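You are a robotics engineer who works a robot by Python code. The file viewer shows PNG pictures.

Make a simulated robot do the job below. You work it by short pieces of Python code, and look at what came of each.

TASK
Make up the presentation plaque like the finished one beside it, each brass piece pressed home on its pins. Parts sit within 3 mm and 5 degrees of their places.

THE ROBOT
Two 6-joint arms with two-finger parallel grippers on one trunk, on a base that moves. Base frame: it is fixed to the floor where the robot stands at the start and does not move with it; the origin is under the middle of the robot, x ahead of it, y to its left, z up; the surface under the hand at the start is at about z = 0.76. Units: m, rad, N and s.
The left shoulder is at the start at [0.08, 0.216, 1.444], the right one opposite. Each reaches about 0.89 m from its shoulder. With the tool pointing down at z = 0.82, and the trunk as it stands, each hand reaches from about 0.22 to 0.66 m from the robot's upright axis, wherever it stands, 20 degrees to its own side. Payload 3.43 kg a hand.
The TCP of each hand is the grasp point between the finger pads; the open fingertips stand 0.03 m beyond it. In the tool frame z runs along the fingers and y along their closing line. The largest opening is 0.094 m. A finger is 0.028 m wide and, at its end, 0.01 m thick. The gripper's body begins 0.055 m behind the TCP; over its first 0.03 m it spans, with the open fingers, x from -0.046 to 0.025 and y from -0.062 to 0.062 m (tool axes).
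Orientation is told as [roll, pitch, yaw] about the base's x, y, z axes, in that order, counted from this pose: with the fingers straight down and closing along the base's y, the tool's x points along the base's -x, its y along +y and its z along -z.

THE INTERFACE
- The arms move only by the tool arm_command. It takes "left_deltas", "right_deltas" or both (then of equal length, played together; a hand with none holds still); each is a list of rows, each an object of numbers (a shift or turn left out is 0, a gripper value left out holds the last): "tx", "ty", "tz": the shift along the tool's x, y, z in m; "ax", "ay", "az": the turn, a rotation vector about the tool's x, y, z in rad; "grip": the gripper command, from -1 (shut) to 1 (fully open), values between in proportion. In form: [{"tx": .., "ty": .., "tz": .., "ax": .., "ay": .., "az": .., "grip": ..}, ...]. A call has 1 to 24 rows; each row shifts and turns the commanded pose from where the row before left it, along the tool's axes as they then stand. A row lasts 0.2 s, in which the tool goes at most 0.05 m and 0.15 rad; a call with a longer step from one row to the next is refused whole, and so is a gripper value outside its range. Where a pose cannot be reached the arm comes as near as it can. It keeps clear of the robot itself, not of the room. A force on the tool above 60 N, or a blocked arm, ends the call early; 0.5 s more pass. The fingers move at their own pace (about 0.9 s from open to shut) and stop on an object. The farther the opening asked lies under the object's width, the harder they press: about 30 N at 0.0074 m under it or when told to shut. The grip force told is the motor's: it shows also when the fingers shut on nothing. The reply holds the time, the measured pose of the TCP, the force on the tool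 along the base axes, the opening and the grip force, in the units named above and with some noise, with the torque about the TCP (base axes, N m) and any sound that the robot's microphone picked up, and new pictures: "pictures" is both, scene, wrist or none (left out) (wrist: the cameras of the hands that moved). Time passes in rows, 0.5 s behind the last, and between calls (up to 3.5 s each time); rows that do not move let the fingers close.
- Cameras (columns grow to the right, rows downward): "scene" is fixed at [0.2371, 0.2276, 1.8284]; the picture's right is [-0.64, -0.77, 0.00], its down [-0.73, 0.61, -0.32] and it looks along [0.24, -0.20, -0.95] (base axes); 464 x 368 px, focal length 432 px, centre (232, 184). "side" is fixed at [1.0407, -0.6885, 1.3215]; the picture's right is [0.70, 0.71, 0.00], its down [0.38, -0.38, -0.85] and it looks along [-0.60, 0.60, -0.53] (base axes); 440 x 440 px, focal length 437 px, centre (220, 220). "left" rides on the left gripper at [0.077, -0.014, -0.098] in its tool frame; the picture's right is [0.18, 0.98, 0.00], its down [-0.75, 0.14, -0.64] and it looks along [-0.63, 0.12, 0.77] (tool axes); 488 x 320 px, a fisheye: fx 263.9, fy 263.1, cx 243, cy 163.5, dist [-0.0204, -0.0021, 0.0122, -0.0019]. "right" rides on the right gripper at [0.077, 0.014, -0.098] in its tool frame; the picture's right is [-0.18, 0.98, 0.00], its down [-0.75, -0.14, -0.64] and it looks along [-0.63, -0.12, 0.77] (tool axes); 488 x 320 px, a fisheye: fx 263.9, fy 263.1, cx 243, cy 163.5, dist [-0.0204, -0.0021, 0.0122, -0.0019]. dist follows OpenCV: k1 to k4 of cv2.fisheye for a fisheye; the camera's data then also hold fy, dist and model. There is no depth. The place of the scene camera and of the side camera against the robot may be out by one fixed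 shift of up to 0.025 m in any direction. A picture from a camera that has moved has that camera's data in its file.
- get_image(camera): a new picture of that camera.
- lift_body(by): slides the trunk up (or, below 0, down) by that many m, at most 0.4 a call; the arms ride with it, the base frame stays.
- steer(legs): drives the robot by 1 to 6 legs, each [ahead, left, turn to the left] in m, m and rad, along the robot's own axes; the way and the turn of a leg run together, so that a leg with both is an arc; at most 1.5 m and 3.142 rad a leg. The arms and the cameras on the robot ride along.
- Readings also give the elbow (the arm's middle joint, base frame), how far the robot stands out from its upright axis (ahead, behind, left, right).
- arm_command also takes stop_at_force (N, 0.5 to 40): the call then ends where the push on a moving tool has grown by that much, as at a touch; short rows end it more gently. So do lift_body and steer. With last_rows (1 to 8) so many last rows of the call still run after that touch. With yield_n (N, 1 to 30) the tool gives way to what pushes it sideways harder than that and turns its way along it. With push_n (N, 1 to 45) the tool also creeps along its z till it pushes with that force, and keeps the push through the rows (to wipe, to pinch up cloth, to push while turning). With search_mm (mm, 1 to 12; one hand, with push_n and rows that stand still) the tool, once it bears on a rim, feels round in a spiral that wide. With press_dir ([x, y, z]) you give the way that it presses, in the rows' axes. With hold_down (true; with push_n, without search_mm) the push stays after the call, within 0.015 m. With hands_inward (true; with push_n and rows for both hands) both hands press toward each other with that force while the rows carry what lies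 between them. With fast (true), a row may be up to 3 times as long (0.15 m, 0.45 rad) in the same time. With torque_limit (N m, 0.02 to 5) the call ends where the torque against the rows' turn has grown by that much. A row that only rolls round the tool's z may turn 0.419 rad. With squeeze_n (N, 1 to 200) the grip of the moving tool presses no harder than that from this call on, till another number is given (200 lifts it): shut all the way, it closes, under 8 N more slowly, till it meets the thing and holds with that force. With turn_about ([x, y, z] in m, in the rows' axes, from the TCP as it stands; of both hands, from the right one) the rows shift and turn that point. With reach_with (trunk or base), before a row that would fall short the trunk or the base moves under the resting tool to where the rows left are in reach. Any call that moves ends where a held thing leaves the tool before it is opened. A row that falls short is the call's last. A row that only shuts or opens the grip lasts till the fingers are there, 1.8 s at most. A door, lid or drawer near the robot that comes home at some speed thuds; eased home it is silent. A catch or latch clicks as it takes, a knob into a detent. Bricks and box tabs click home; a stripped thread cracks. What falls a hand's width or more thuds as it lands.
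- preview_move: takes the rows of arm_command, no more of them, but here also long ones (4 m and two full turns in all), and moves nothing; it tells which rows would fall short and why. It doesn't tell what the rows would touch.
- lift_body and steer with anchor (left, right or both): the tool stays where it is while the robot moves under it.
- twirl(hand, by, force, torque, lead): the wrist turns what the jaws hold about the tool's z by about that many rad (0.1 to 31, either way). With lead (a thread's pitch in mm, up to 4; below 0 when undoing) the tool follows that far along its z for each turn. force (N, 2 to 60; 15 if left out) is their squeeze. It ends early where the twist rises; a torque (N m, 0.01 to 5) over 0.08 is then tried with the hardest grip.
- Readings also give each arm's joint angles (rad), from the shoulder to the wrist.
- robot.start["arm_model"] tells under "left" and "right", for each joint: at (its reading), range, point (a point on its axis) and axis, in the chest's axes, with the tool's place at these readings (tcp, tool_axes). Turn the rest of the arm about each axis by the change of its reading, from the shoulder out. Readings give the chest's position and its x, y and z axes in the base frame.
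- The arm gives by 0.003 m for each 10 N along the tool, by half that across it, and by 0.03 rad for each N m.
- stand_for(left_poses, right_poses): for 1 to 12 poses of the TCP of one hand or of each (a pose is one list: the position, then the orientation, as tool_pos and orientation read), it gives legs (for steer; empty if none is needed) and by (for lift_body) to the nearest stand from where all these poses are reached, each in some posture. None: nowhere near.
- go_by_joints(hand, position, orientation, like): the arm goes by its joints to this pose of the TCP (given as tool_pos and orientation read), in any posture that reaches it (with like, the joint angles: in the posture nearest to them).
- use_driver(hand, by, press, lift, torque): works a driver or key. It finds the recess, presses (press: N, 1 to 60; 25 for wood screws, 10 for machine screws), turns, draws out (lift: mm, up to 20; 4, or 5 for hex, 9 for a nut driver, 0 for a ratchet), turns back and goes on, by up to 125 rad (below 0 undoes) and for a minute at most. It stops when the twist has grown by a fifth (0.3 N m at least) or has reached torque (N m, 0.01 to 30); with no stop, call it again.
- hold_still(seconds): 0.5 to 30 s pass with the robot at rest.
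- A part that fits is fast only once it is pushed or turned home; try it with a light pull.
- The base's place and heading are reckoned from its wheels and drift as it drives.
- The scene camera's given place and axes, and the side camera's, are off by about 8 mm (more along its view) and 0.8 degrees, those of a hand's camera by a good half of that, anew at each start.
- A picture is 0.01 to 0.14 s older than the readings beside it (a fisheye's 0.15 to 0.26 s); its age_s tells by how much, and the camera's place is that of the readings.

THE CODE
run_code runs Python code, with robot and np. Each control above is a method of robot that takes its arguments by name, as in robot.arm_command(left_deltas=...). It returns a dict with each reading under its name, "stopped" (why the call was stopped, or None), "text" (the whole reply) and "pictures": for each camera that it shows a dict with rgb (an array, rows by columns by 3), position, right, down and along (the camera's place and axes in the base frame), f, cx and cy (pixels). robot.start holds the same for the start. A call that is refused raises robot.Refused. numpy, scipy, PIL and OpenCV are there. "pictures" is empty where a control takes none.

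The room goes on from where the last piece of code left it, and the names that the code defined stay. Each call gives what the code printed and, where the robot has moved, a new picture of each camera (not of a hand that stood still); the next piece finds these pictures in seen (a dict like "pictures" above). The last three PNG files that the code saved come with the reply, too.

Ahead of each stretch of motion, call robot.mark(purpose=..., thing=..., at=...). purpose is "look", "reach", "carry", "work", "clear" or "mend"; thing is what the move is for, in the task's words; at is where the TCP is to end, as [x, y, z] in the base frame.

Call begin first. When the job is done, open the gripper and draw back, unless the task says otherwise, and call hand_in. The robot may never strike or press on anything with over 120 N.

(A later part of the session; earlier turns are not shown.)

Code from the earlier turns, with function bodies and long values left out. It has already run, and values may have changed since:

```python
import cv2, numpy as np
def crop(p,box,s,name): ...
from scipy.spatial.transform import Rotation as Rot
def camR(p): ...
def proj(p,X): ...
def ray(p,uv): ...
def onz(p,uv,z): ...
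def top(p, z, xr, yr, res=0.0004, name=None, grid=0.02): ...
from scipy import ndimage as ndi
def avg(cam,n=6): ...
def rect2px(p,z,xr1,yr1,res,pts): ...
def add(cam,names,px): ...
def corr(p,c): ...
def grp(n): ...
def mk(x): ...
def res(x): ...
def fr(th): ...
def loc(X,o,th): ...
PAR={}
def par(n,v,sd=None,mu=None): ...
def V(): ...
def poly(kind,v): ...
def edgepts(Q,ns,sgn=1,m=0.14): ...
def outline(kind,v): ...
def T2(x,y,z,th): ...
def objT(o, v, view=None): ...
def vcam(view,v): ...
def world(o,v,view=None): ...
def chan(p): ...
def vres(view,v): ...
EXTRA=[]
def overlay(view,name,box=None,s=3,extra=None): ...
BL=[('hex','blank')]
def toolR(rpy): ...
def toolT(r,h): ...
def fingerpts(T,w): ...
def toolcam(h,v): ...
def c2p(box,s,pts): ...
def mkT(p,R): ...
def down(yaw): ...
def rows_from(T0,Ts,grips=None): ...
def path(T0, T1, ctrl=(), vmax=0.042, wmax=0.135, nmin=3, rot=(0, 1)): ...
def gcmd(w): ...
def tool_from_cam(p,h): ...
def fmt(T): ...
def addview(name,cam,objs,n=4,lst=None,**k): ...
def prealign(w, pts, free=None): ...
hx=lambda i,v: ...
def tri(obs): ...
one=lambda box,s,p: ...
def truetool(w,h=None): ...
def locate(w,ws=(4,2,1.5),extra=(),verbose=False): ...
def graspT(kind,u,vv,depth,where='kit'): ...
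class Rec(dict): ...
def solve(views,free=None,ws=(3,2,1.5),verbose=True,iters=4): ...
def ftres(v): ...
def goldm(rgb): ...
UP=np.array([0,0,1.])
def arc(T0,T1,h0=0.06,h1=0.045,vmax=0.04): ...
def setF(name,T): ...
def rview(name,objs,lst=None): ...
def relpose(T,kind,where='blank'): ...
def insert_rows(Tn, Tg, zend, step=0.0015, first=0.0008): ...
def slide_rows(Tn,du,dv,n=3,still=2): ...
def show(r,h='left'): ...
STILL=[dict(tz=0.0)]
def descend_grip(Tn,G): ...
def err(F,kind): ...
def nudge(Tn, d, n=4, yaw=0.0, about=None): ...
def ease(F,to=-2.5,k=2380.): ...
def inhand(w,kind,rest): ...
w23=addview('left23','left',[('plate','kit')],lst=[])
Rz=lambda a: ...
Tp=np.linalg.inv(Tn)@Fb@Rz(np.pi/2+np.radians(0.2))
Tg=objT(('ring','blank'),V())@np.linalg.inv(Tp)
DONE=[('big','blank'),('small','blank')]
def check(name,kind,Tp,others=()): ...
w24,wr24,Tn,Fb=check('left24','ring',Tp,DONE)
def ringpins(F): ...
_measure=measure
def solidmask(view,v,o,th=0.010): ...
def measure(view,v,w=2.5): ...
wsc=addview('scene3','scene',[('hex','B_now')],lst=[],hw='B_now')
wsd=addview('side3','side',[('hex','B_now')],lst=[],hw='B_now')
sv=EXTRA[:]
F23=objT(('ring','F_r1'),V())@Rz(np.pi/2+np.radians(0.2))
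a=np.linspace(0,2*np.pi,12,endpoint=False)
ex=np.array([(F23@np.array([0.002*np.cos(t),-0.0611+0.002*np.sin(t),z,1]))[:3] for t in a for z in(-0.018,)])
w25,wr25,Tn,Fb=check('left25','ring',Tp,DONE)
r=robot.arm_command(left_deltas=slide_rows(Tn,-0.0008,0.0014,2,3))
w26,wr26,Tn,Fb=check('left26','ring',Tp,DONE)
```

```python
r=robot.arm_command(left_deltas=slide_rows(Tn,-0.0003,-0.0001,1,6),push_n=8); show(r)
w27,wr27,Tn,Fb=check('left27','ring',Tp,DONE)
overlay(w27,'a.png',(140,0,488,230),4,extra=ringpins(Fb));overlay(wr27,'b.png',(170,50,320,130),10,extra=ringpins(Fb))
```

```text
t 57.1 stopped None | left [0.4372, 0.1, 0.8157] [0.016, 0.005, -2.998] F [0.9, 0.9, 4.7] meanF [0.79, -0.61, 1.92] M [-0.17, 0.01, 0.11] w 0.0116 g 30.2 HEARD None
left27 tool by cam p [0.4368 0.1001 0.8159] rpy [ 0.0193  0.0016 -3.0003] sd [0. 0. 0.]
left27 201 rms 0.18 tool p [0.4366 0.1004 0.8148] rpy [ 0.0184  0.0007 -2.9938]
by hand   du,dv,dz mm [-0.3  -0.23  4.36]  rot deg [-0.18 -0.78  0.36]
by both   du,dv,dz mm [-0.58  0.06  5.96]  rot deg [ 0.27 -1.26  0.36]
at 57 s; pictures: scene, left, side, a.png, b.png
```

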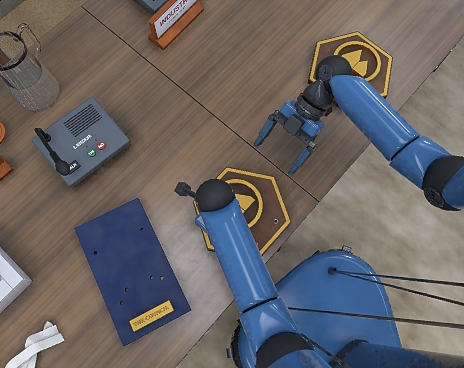

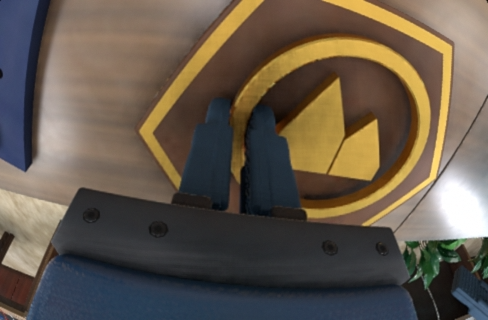

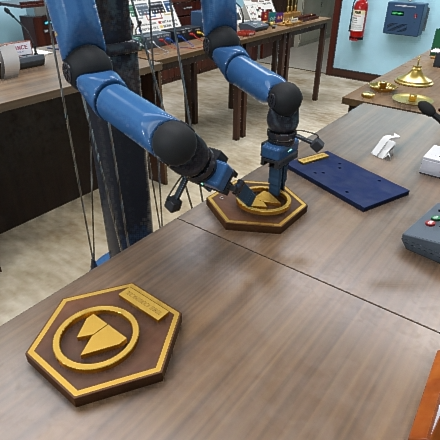

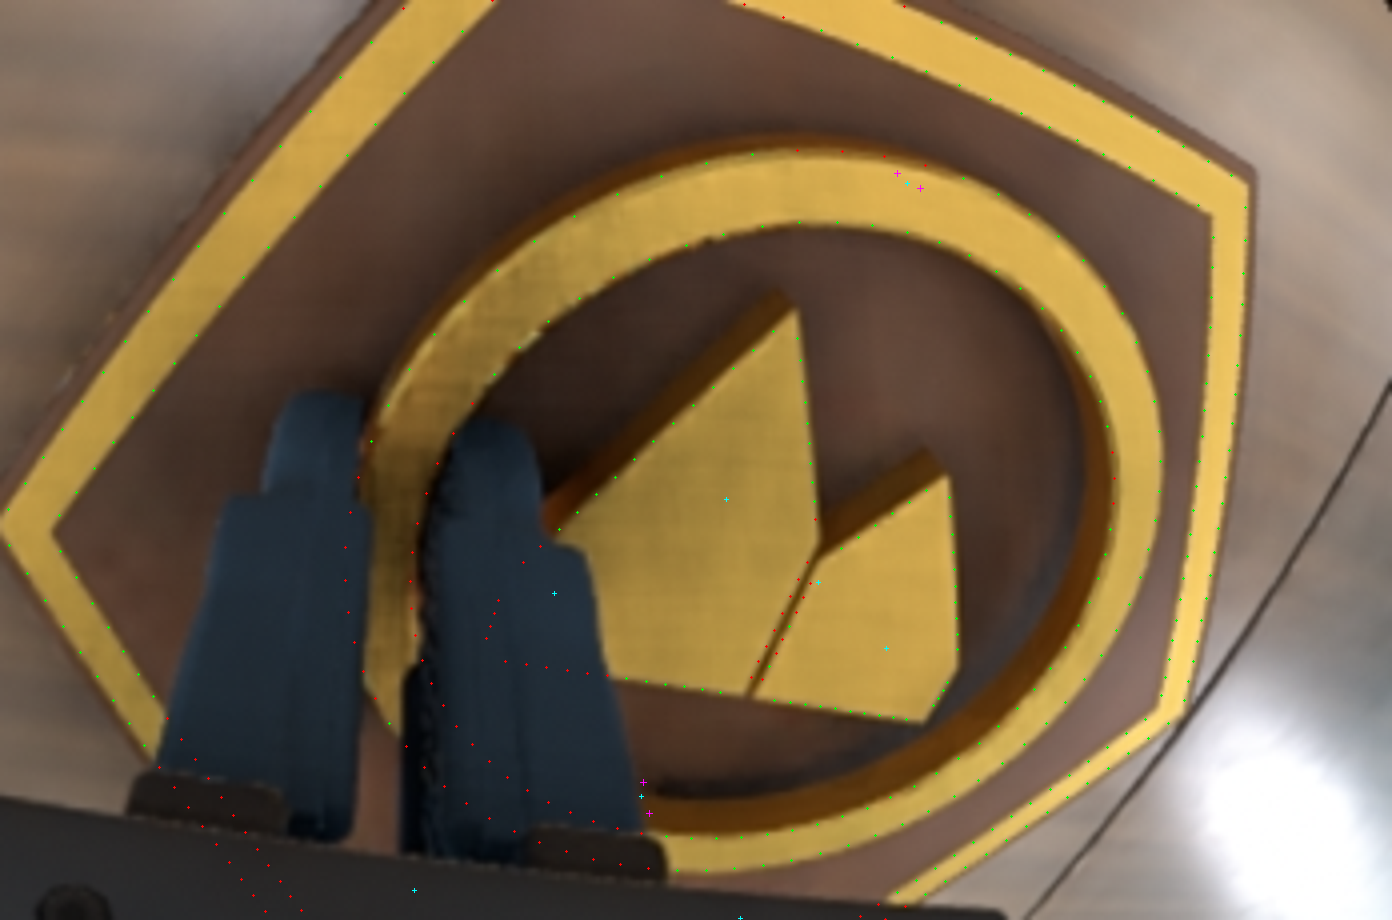

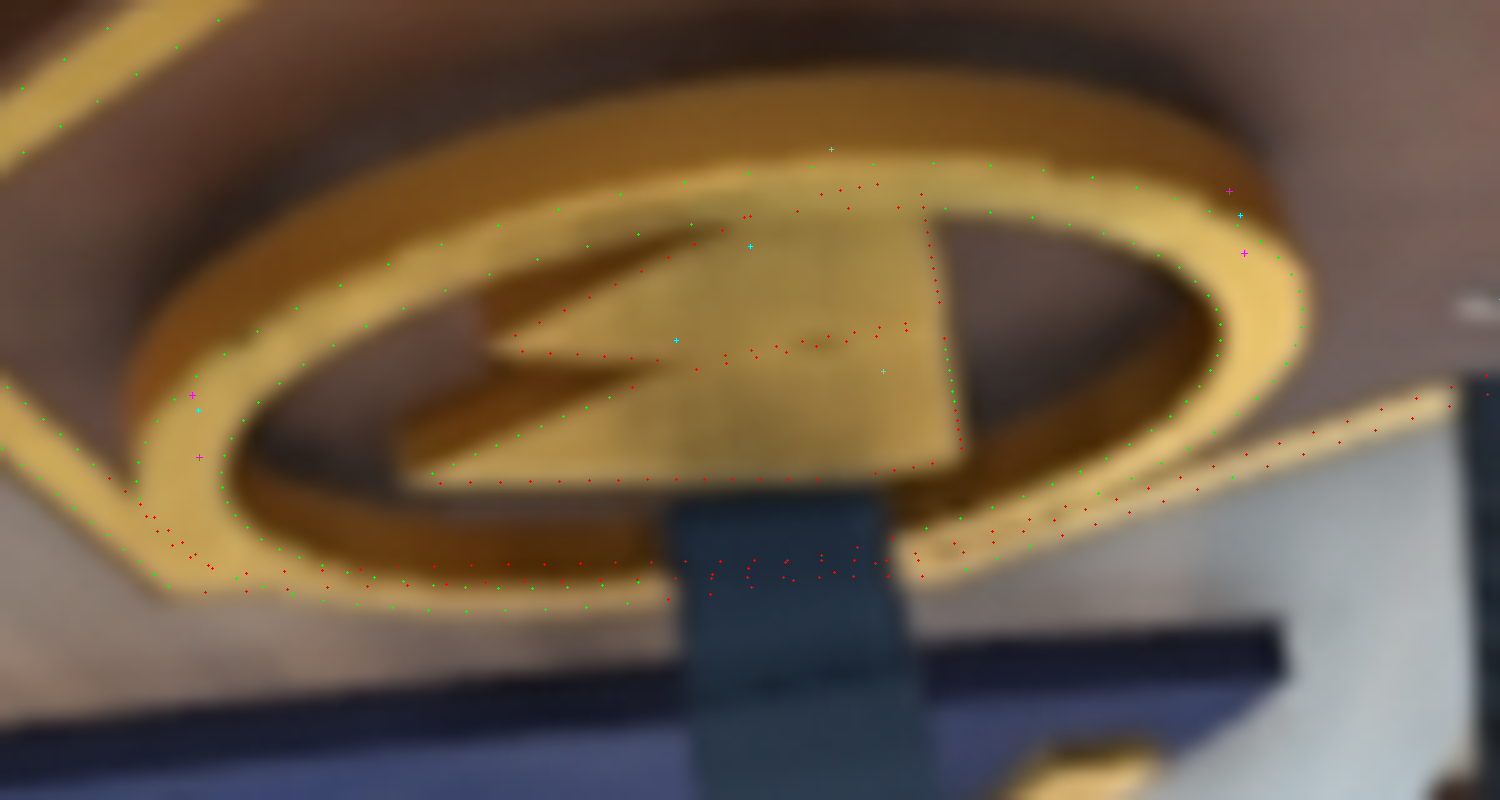

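```python
a_=0.012
rows=[dict(ax=a_,ty=0.026*a_) for i in range(3)]+STILL*4
r=robot.arm_command(left_deltas=rows,push_n=13); show(r)
w28,wr28,Tn,Fb=check('left28','ring',Tp,DONE)
overlay(w28,'a.png',(140,0,488,230),4,extra=ringpins(Fb));overlay(wr28,'b.png',(170,50,320,130),10,extra=ringpins(Fb))
```

```text
t 58.7 stopped None | left [0.4363, 0.1002, 0.8113] [-0.009, 0.003, -2.999] F [-0.8, 2.8, 9.3] meanF [-0.45, 1.75, 7.59] M [-0.27, 0.03, 0.11] w 0.012 g 29.7 HEARD None
left28 tool by cam p [0.4371 0.1014 0.8112] rpy [-0.0084  0.0025 -2.9987] sd [0. 0. 0.]
left28 193 rms 0.16 tool p [0.4366 0.1001 0.8104] rpy [-0.0063  0.0012 -2.9936]
by hand   du,dv,dz mm [-0.66 -0.27 -1.46]  rot deg [-0.16  0.64  0.38]
by both   du,dv,dz mm [-1.8  -0.37  0.26]  rot deg [1.05 1.1  0.38]
at 59 s; pictures: scene, left, side, a.png, b.png
```

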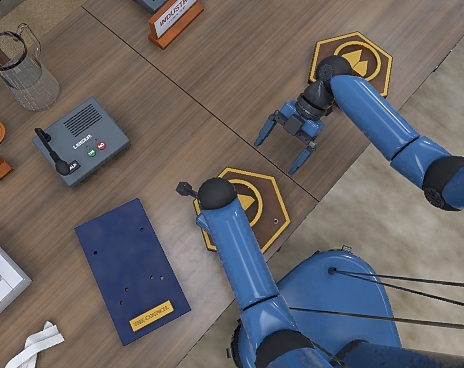

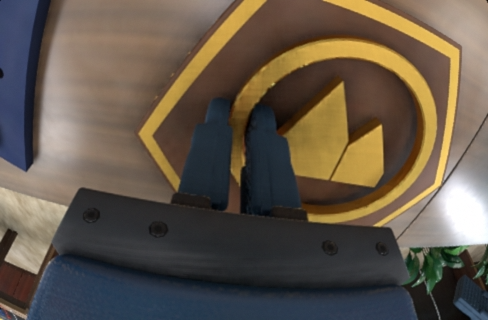

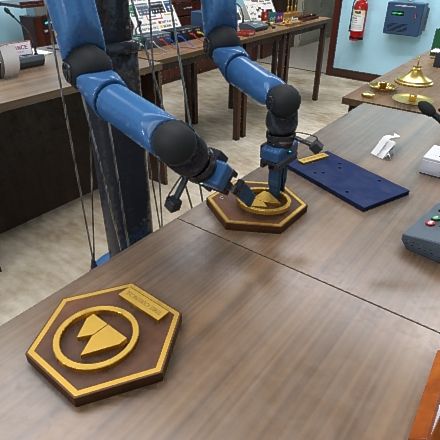

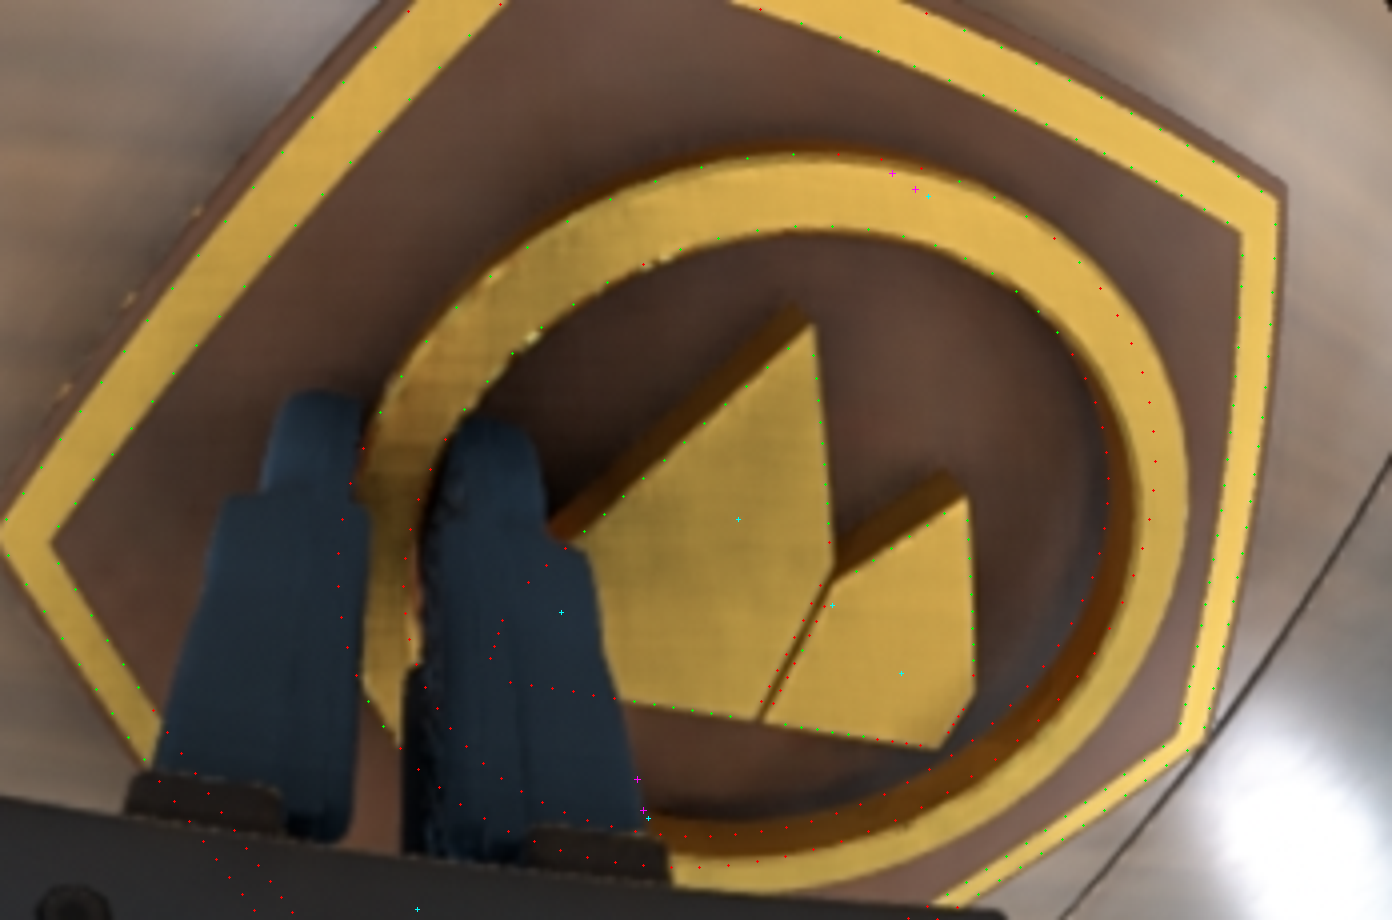

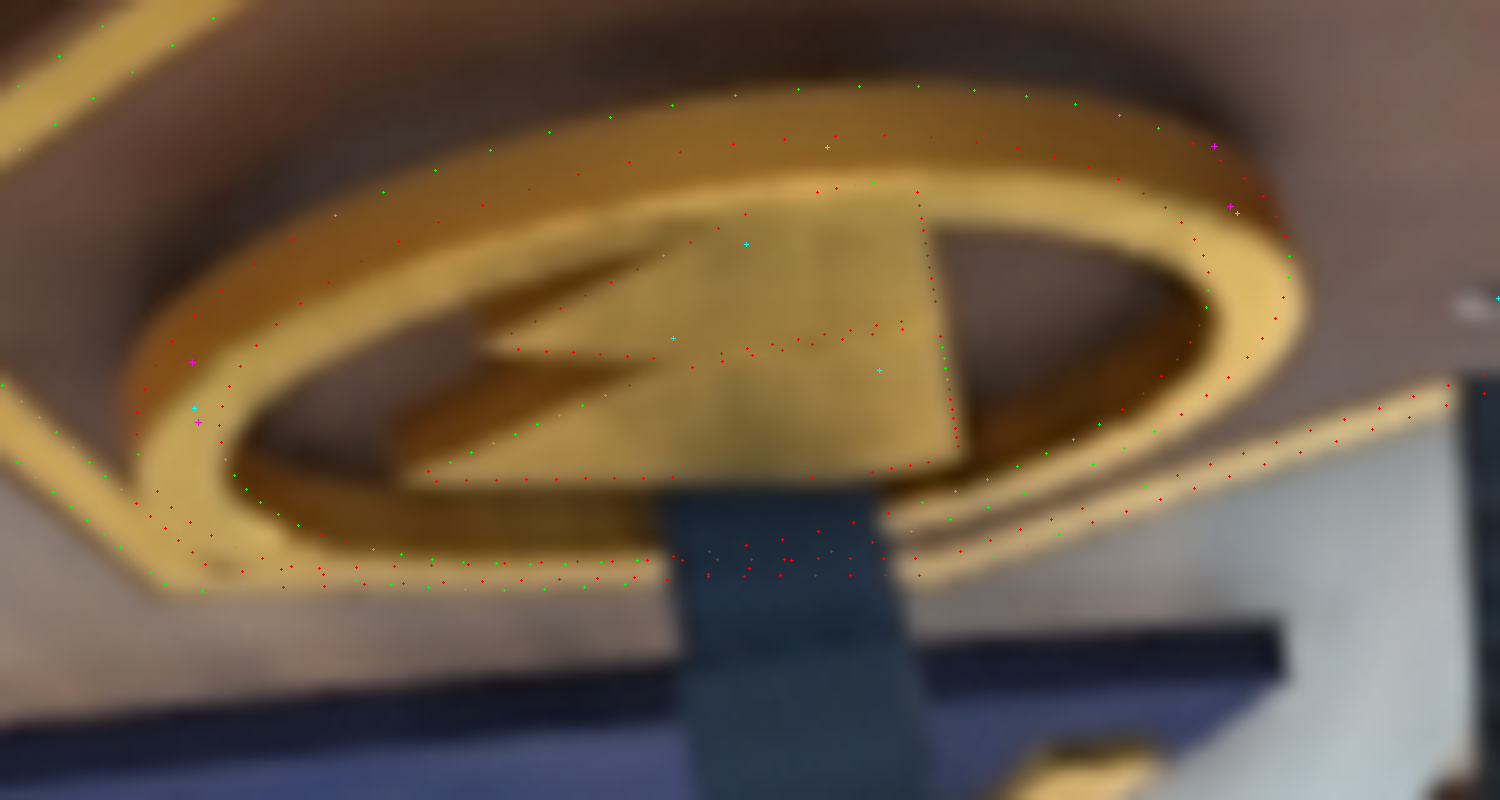

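```python
def refit(w,wr,kind,F0,ws=(3,2,1.5)):
    fn=w['objs'][-1][1]; setF(fn,F0); PAR[fn]['sd']=np.array([.005]*3+[1e-5 if kind=='ring' else .03,.1,.1])
    sv=EXTRA[:]; EXTRA[:]=[]; solve([w,wr],free=[w['jit'],wr['jit'],fn],ws=ws,verbose=[]) ; solve([w,wr],free=[w['jit'],wr['jit'],fn],ws=(1.5,),verbose=[fn]); EXTRA[:]=sv
    F=objT((kind,fn),V()); print(relpose(F,kind)); return F
def offs(kind,d=(0,0,0),rot=(0,0,0)): return objT((kind,'blank'),V())@mkT(np.array(d)/1000,Rot.from_rotvec(np.radians(rot)).as_matrix())
Fb=refit(w28,wr28,'ring',offs('ring',(-1,0,5.5),(0,-4,0))); Tn=truetool(w28)
print([relpose(Fb@mkT([0,s*0.0611,-0.018],np.eye(3)),'ring') for s in(1,-1)])
overlay(w28,'a.png',(140,0,488,230),4,extra=ringpins(Fb));overlay(wr28,'b.png',(170,50,320,130),10,extra=ringpins(Fb))
wsd=addview('side4','side',[],lst=[]); overlay(wsd,'c.png',(225,165,315,240),12,extra=ringpins(Fb))
```

```text
left28 284 rms px 0.280 med 0.147 [ 0.0006  0.0002  0.0011 -0.0003  0.0039 -0.0027]
left28r 290 rms px 0.266 med 0.128 [-0.0005  0.      0.0002  0.0007 -0.0001  0.0001]
F_left28 [ 0.4462  0.0419  0.7928  0.1446  0.0024 -0.0667] +- [0.     0.0001 0.0001 0.     0.001  0.0009]
du,dv,dz mm [-1.21  0.12  4.7 ]  rot deg [ 0.14 -3.82 -0.  ]
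['du,dv,dz mm [ -0.01  61.26 -13.11]  rot deg [ 0.14 -3.82 -0.  ]', 'du,dv,dz mm [ -0.   -60.94 -13.41]  rot deg [ 0.14 -3.82 -0.  ]']
at 59 s; pictures: a.png, b.png, c.png
```

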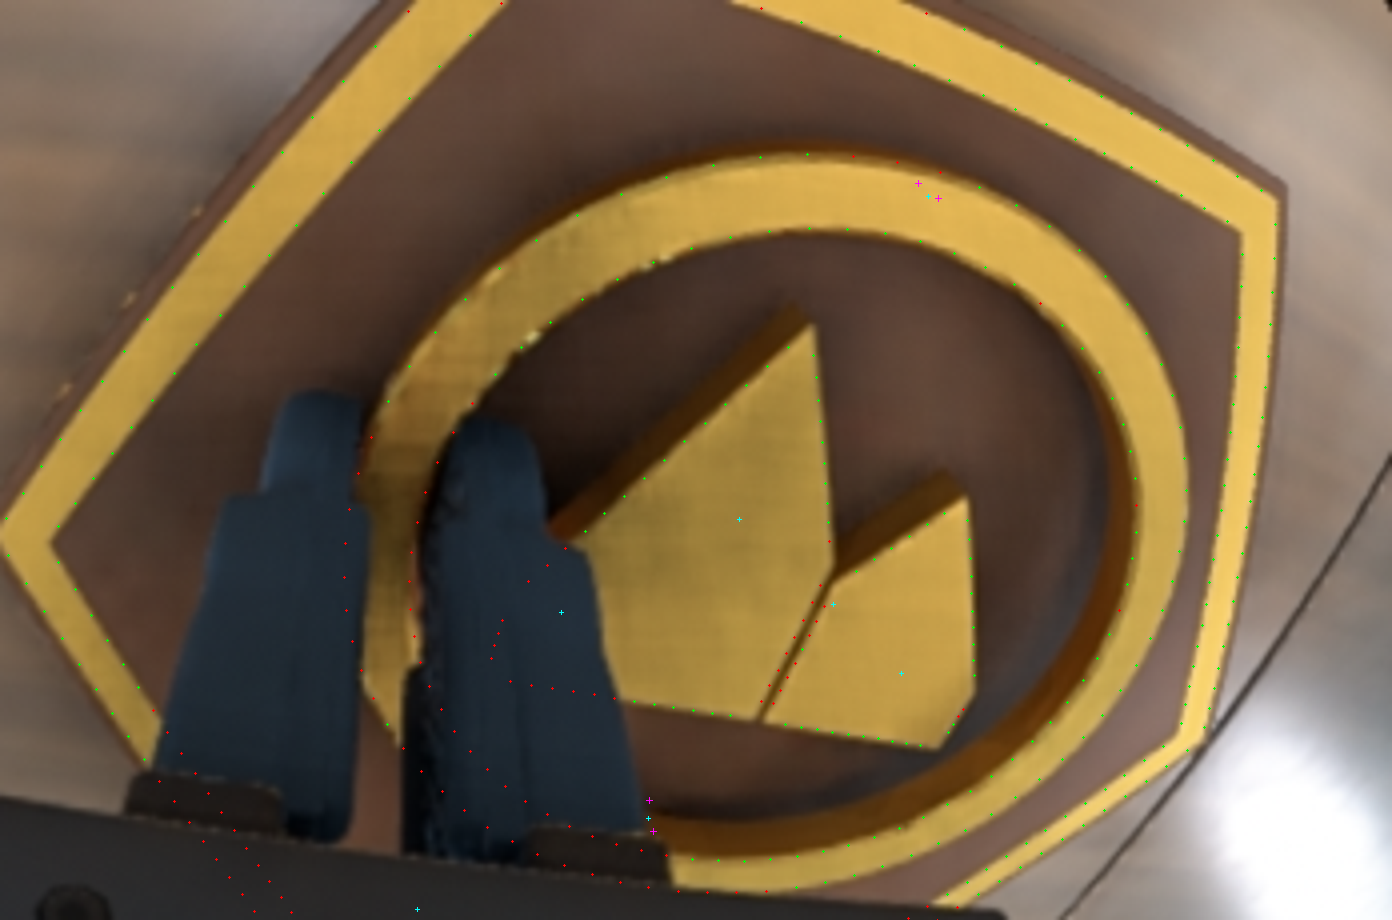

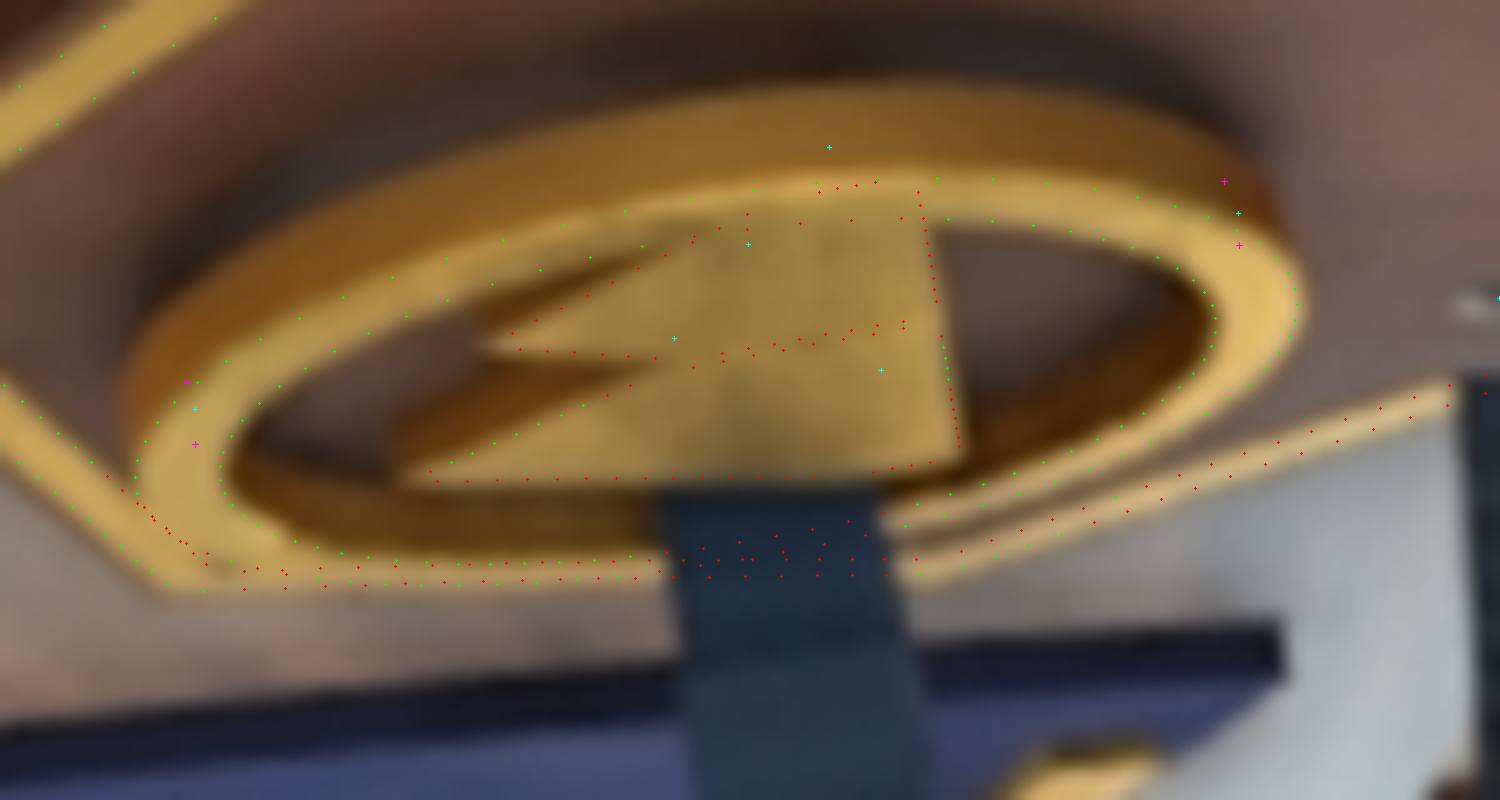

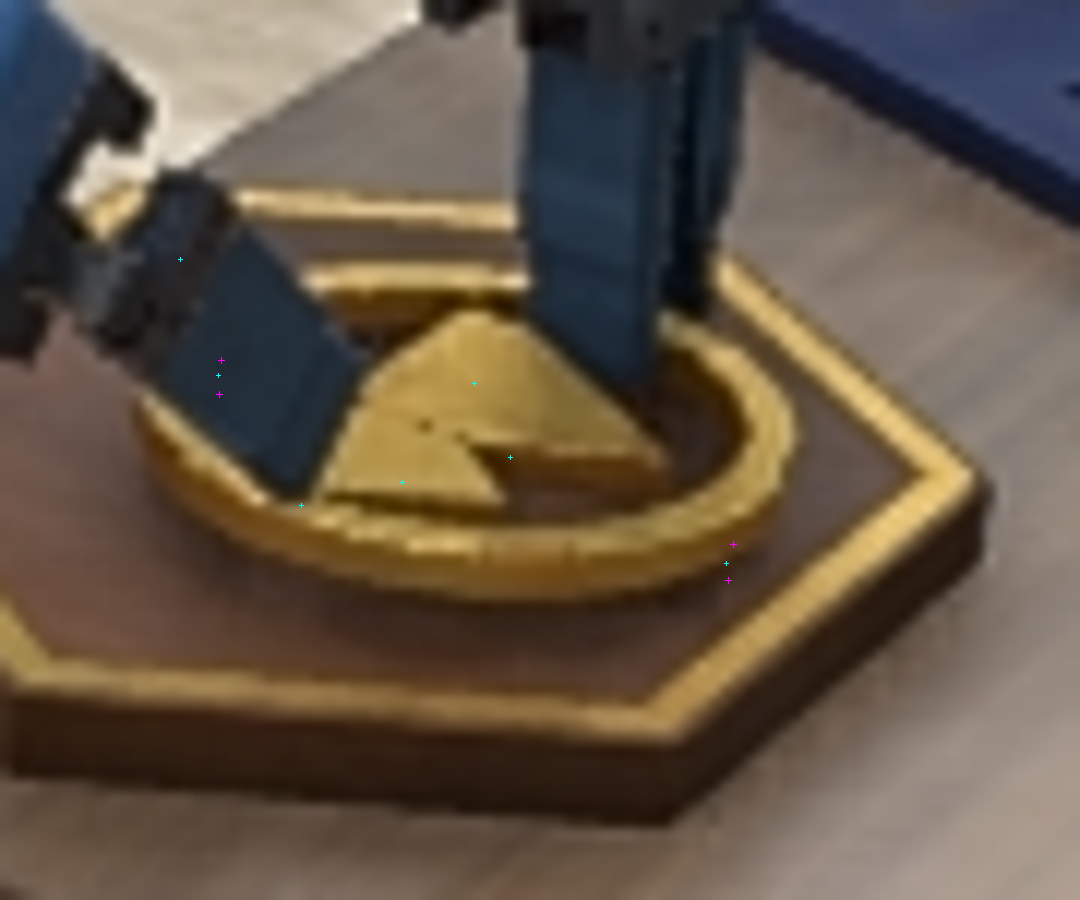

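```python
robot.mark(purpose='clear',thing='brass ring',at=(Tn[:3,3]+UP*0.025).tolist())
rows=[dict(tz=-0.0017,ax=-0.012,ty=-0.026*0.012),dict(tz=-0.0017,ax=-0.012,ty=-0.026*0.012),dict(grip=gcmd(0.0162))]
r=robot.arm_command(left_deltas=rows); show(r)
T0=mkT(Tn[:3,3],toolR([0.004,0.001,-2.997]))
rT=objT(('ring','blank'),V()); Gp=mkT((rT@np.array([0,-0.028,0.03,1]))[:3],down(V()['blank'][2]-np.pi)); A=Gp.copy(); A[2,3]+=0.016
a,b=T0[:3,3],A[:3,3]
Pq=path(T0,A,ctrl=[a+UP*0.03,a+UP*0.045,b+UP*0.012],vmax=0.016)
gr=[gcmd(0.0162) if (T[2,3]-a[2]<0.018 and i<4) else 1.0 for i,T in enumerate(Pq)]
for T,g in zip(Pq,gr): print(np.round(T[:3,3]-a,4),g)
robot.mark(purpose='reach',thing='brass ring',at=Gp[:3,3].tolist())
r=robot.arm_command(left_deltas=rows_from(T0,Pq,gr)+STILL*3); show(r)
w29=addview('left29','left',BL+DONE,lst=[]); Tn=locate(w29); print('aim',fmt(A))
w29['objs']=BL+DONE+[('ring','F_29')]; wr29=rview('r29',w29['objs'])
Fb=refit(w29,wr29,'ring',offs('ring',(-1,0,4.7),(0,-3,0)),ws=(4,3,2)); Tn=truetool(w29)
overlay(w29,'a.png',(40,0,440,230),4,extra=ringpins(Fb));overlay(wr29,'b.png',(170,50,320,130),10,extra=ringpins(Fb))
```

```text
t 60.0 stopped None | left [0.4359, 0.1, 0.8112] [-0.003, 0.002, -3.002] F [-1.0, -0.6, -0.2] meanF None M [0.0, -0.01, 0.0] w 0.0163 g 0.0 HEARD None
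[-0.    -0.     0.006] -0.6553191489361703
[-0.0003 -0.0009  0.0169] -0.6553191489361703
[-0.0021 -0.0074  0.0293] 1.0
[-0.0061 -0.0215  0.035 ] 1.0
[-0.0105 -0.0369  0.0351] 1.0
[-0.0143 -0.0504  0.0324] 1.0
[-0.0171 -0.0601  0.0282] 1.0
[-0.018  -0.0635  0.0236] 1.0
t 62.3 stopped None | left [0.4195, 0.0359, 0.8349] [-0.004, 0.004, -3.002] F [0.8, -0.1, -0.8] meanF [0.21, 0.03, 0.08] M [0.03, 0.03, 0.01] w 0.0937 g 0.0 HEARD None
left29 tool by cam p [0.4191 0.0352 0.8337] rpy [-0.0045  0.0037 -3.0009] sd [0. 0. 0.]
left29 198 rms 0.18 tool p [0.4182 0.0365 0.8337] rpy [-0.0026  0.003  -2.9962]
aim p [0.4186 0.0366 0.8341] rpy [ 0.     0.    -2.997]
left29 286 rms px 0.232 med 0.127 [-0.0019  0.0004  0.0002 -0.0008  0.0037 -0.0021]
r29 262 rms px 0.248 med 0.119 [-0.0008 -0.0002  0.0001  0.0004 -0.0003  0.    ]
F_29 [ 0.4459  0.0419  0.7924  0.1446  0.003  -0.0723] +- [0.0001 0.     0.0001 0.     0.0012 0.0011]
du,dv,dz mm [-1.26 -0.21  4.35]  rot deg [ 0.17 -4.14  0.  ]
at 62 s; pictures: scene, left, side, a.png, b.png
```

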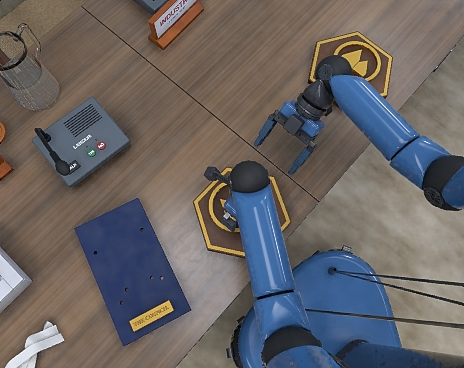

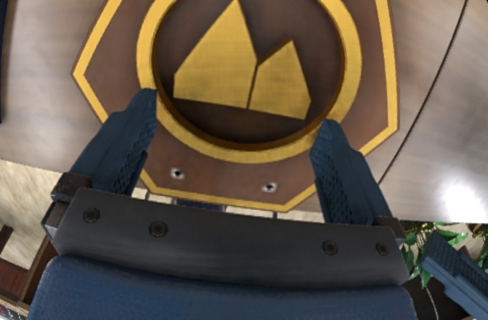

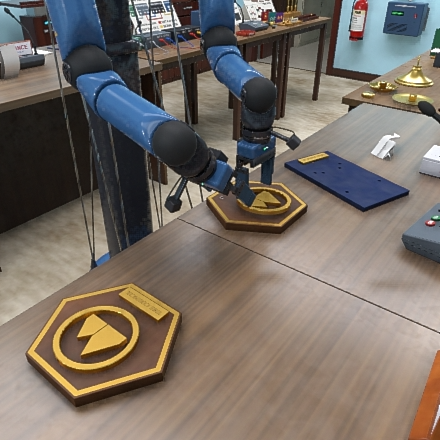

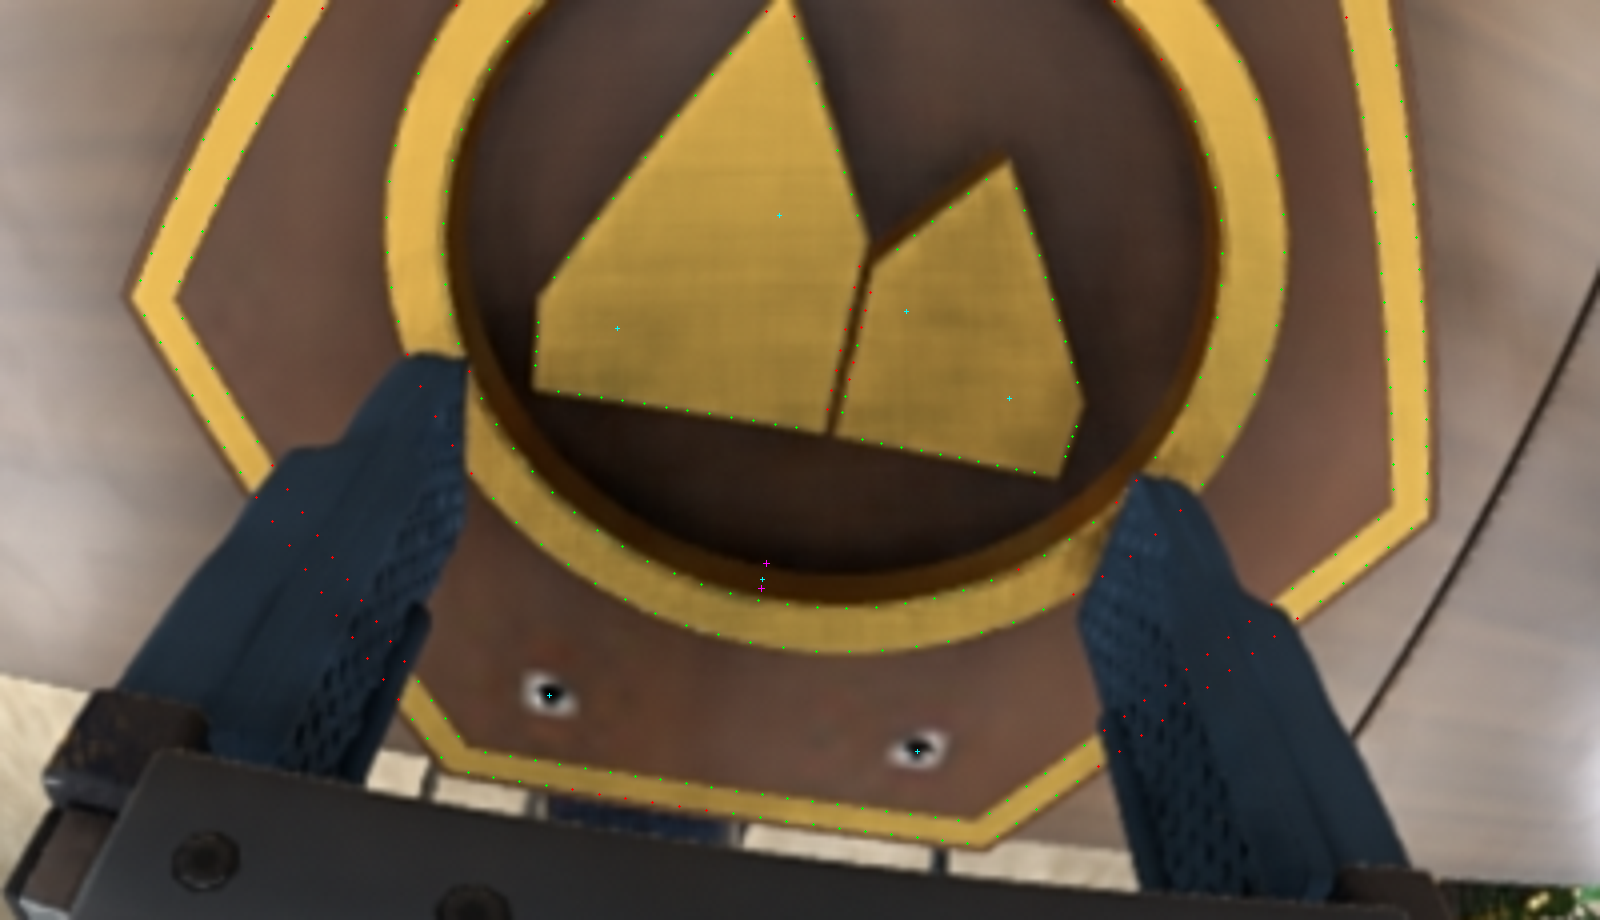

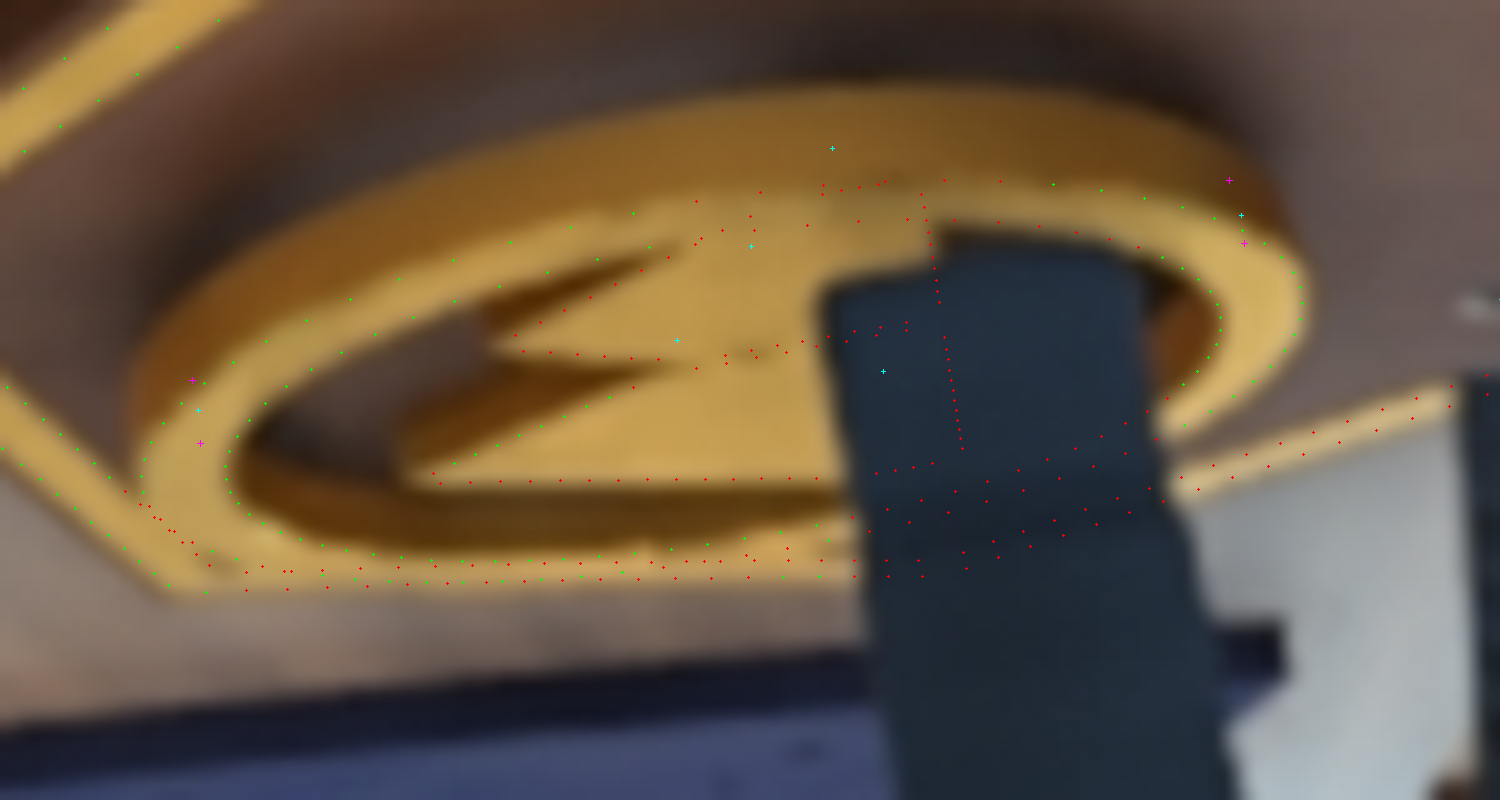

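```python
robot.mark(purpose='work',thing='brass ring',at=Gp[:3,3].tolist())
r=robot.arm_command(left_deltas=[dict(tz=0.003),dict(tz=0.003),dict(tz=0.002),dict(tz=0.002)],stop_at_force=8); show(r)
r=robot.arm_command(left_deltas=STILL*11,push_n=35); show(r)
w30=addview('left30','left',BL+DONE,lst=[]); Tn=locate(w30); print('aim',fmt(Gp))
w30['objs']=BL+DONE+[('ring','F_30')]; wr30=rview('r30',w30['objs'])
Fb=refit(w30,wr30,'ring',offs('ring',(0,0,1),(0,0,0)),ws=(4,3,2)); Tn=truetool(w30)
overlay(w30,'a.png',(40,0,440,230),4,extra=ringpins(Fb));overlay(wr30,'b.png',(170,50,320,130),10,extra=ringpins(Fb))
```

```text
t 63.4 stopped None | left [0.4184, 0.0362, 0.8252] [-0.004, 0.004, -3.002] F [0.6, -1.7, 0.4] meanF None M [-0.01, -0.03, -0.03] w 0.0936 g 0.1 HEARD None
t 65.7 stopped None | left [0.4189, 0.0358, 0.8188] [0.001, 0.0, -3.002] F [-7.1, 5.2, 34.7] meanF [-6.26, 3.64, 29.24] M [-0.07, 0.46, 0.09] w 0.0936 g 0.5 HEARD snap
left30 tool by cam p [0.418  0.037  0.8195] rpy [-0.0001 -0.0003 -3.0034] sd [0. 0. 0.]
left30 183 rms 0.19 tool p [0.4187 0.0365 0.8189] rpy [ 0.0017 -0.002  -2.9968]
aim p [0.4186 0.0366 0.8181] rpy [ 0.     0.    -2.997]
left30 268 rms px 0.253 med 0.131 [ 0.0002 -0.0009  0.0001 -0.0015  0.0047 -0.0035]
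r30 277 rms px 0.234 med 0.135 [ 0.0013  0.0005  0.0005 -0.0003  0.0023 -0.0015]
F_30 [ 0.4462  0.0407  0.7876  0.1446 -0.0019 -0.0019] +- [0.0001 0.     0.     0.     0.0012 0.001 ]
du,dv,dz mm [-0.02 -0.03 -0.43]  rot deg [-0.11 -0.11  0.  ]
at 66 s; pictures: scene, left, side, a.png, b.png
```

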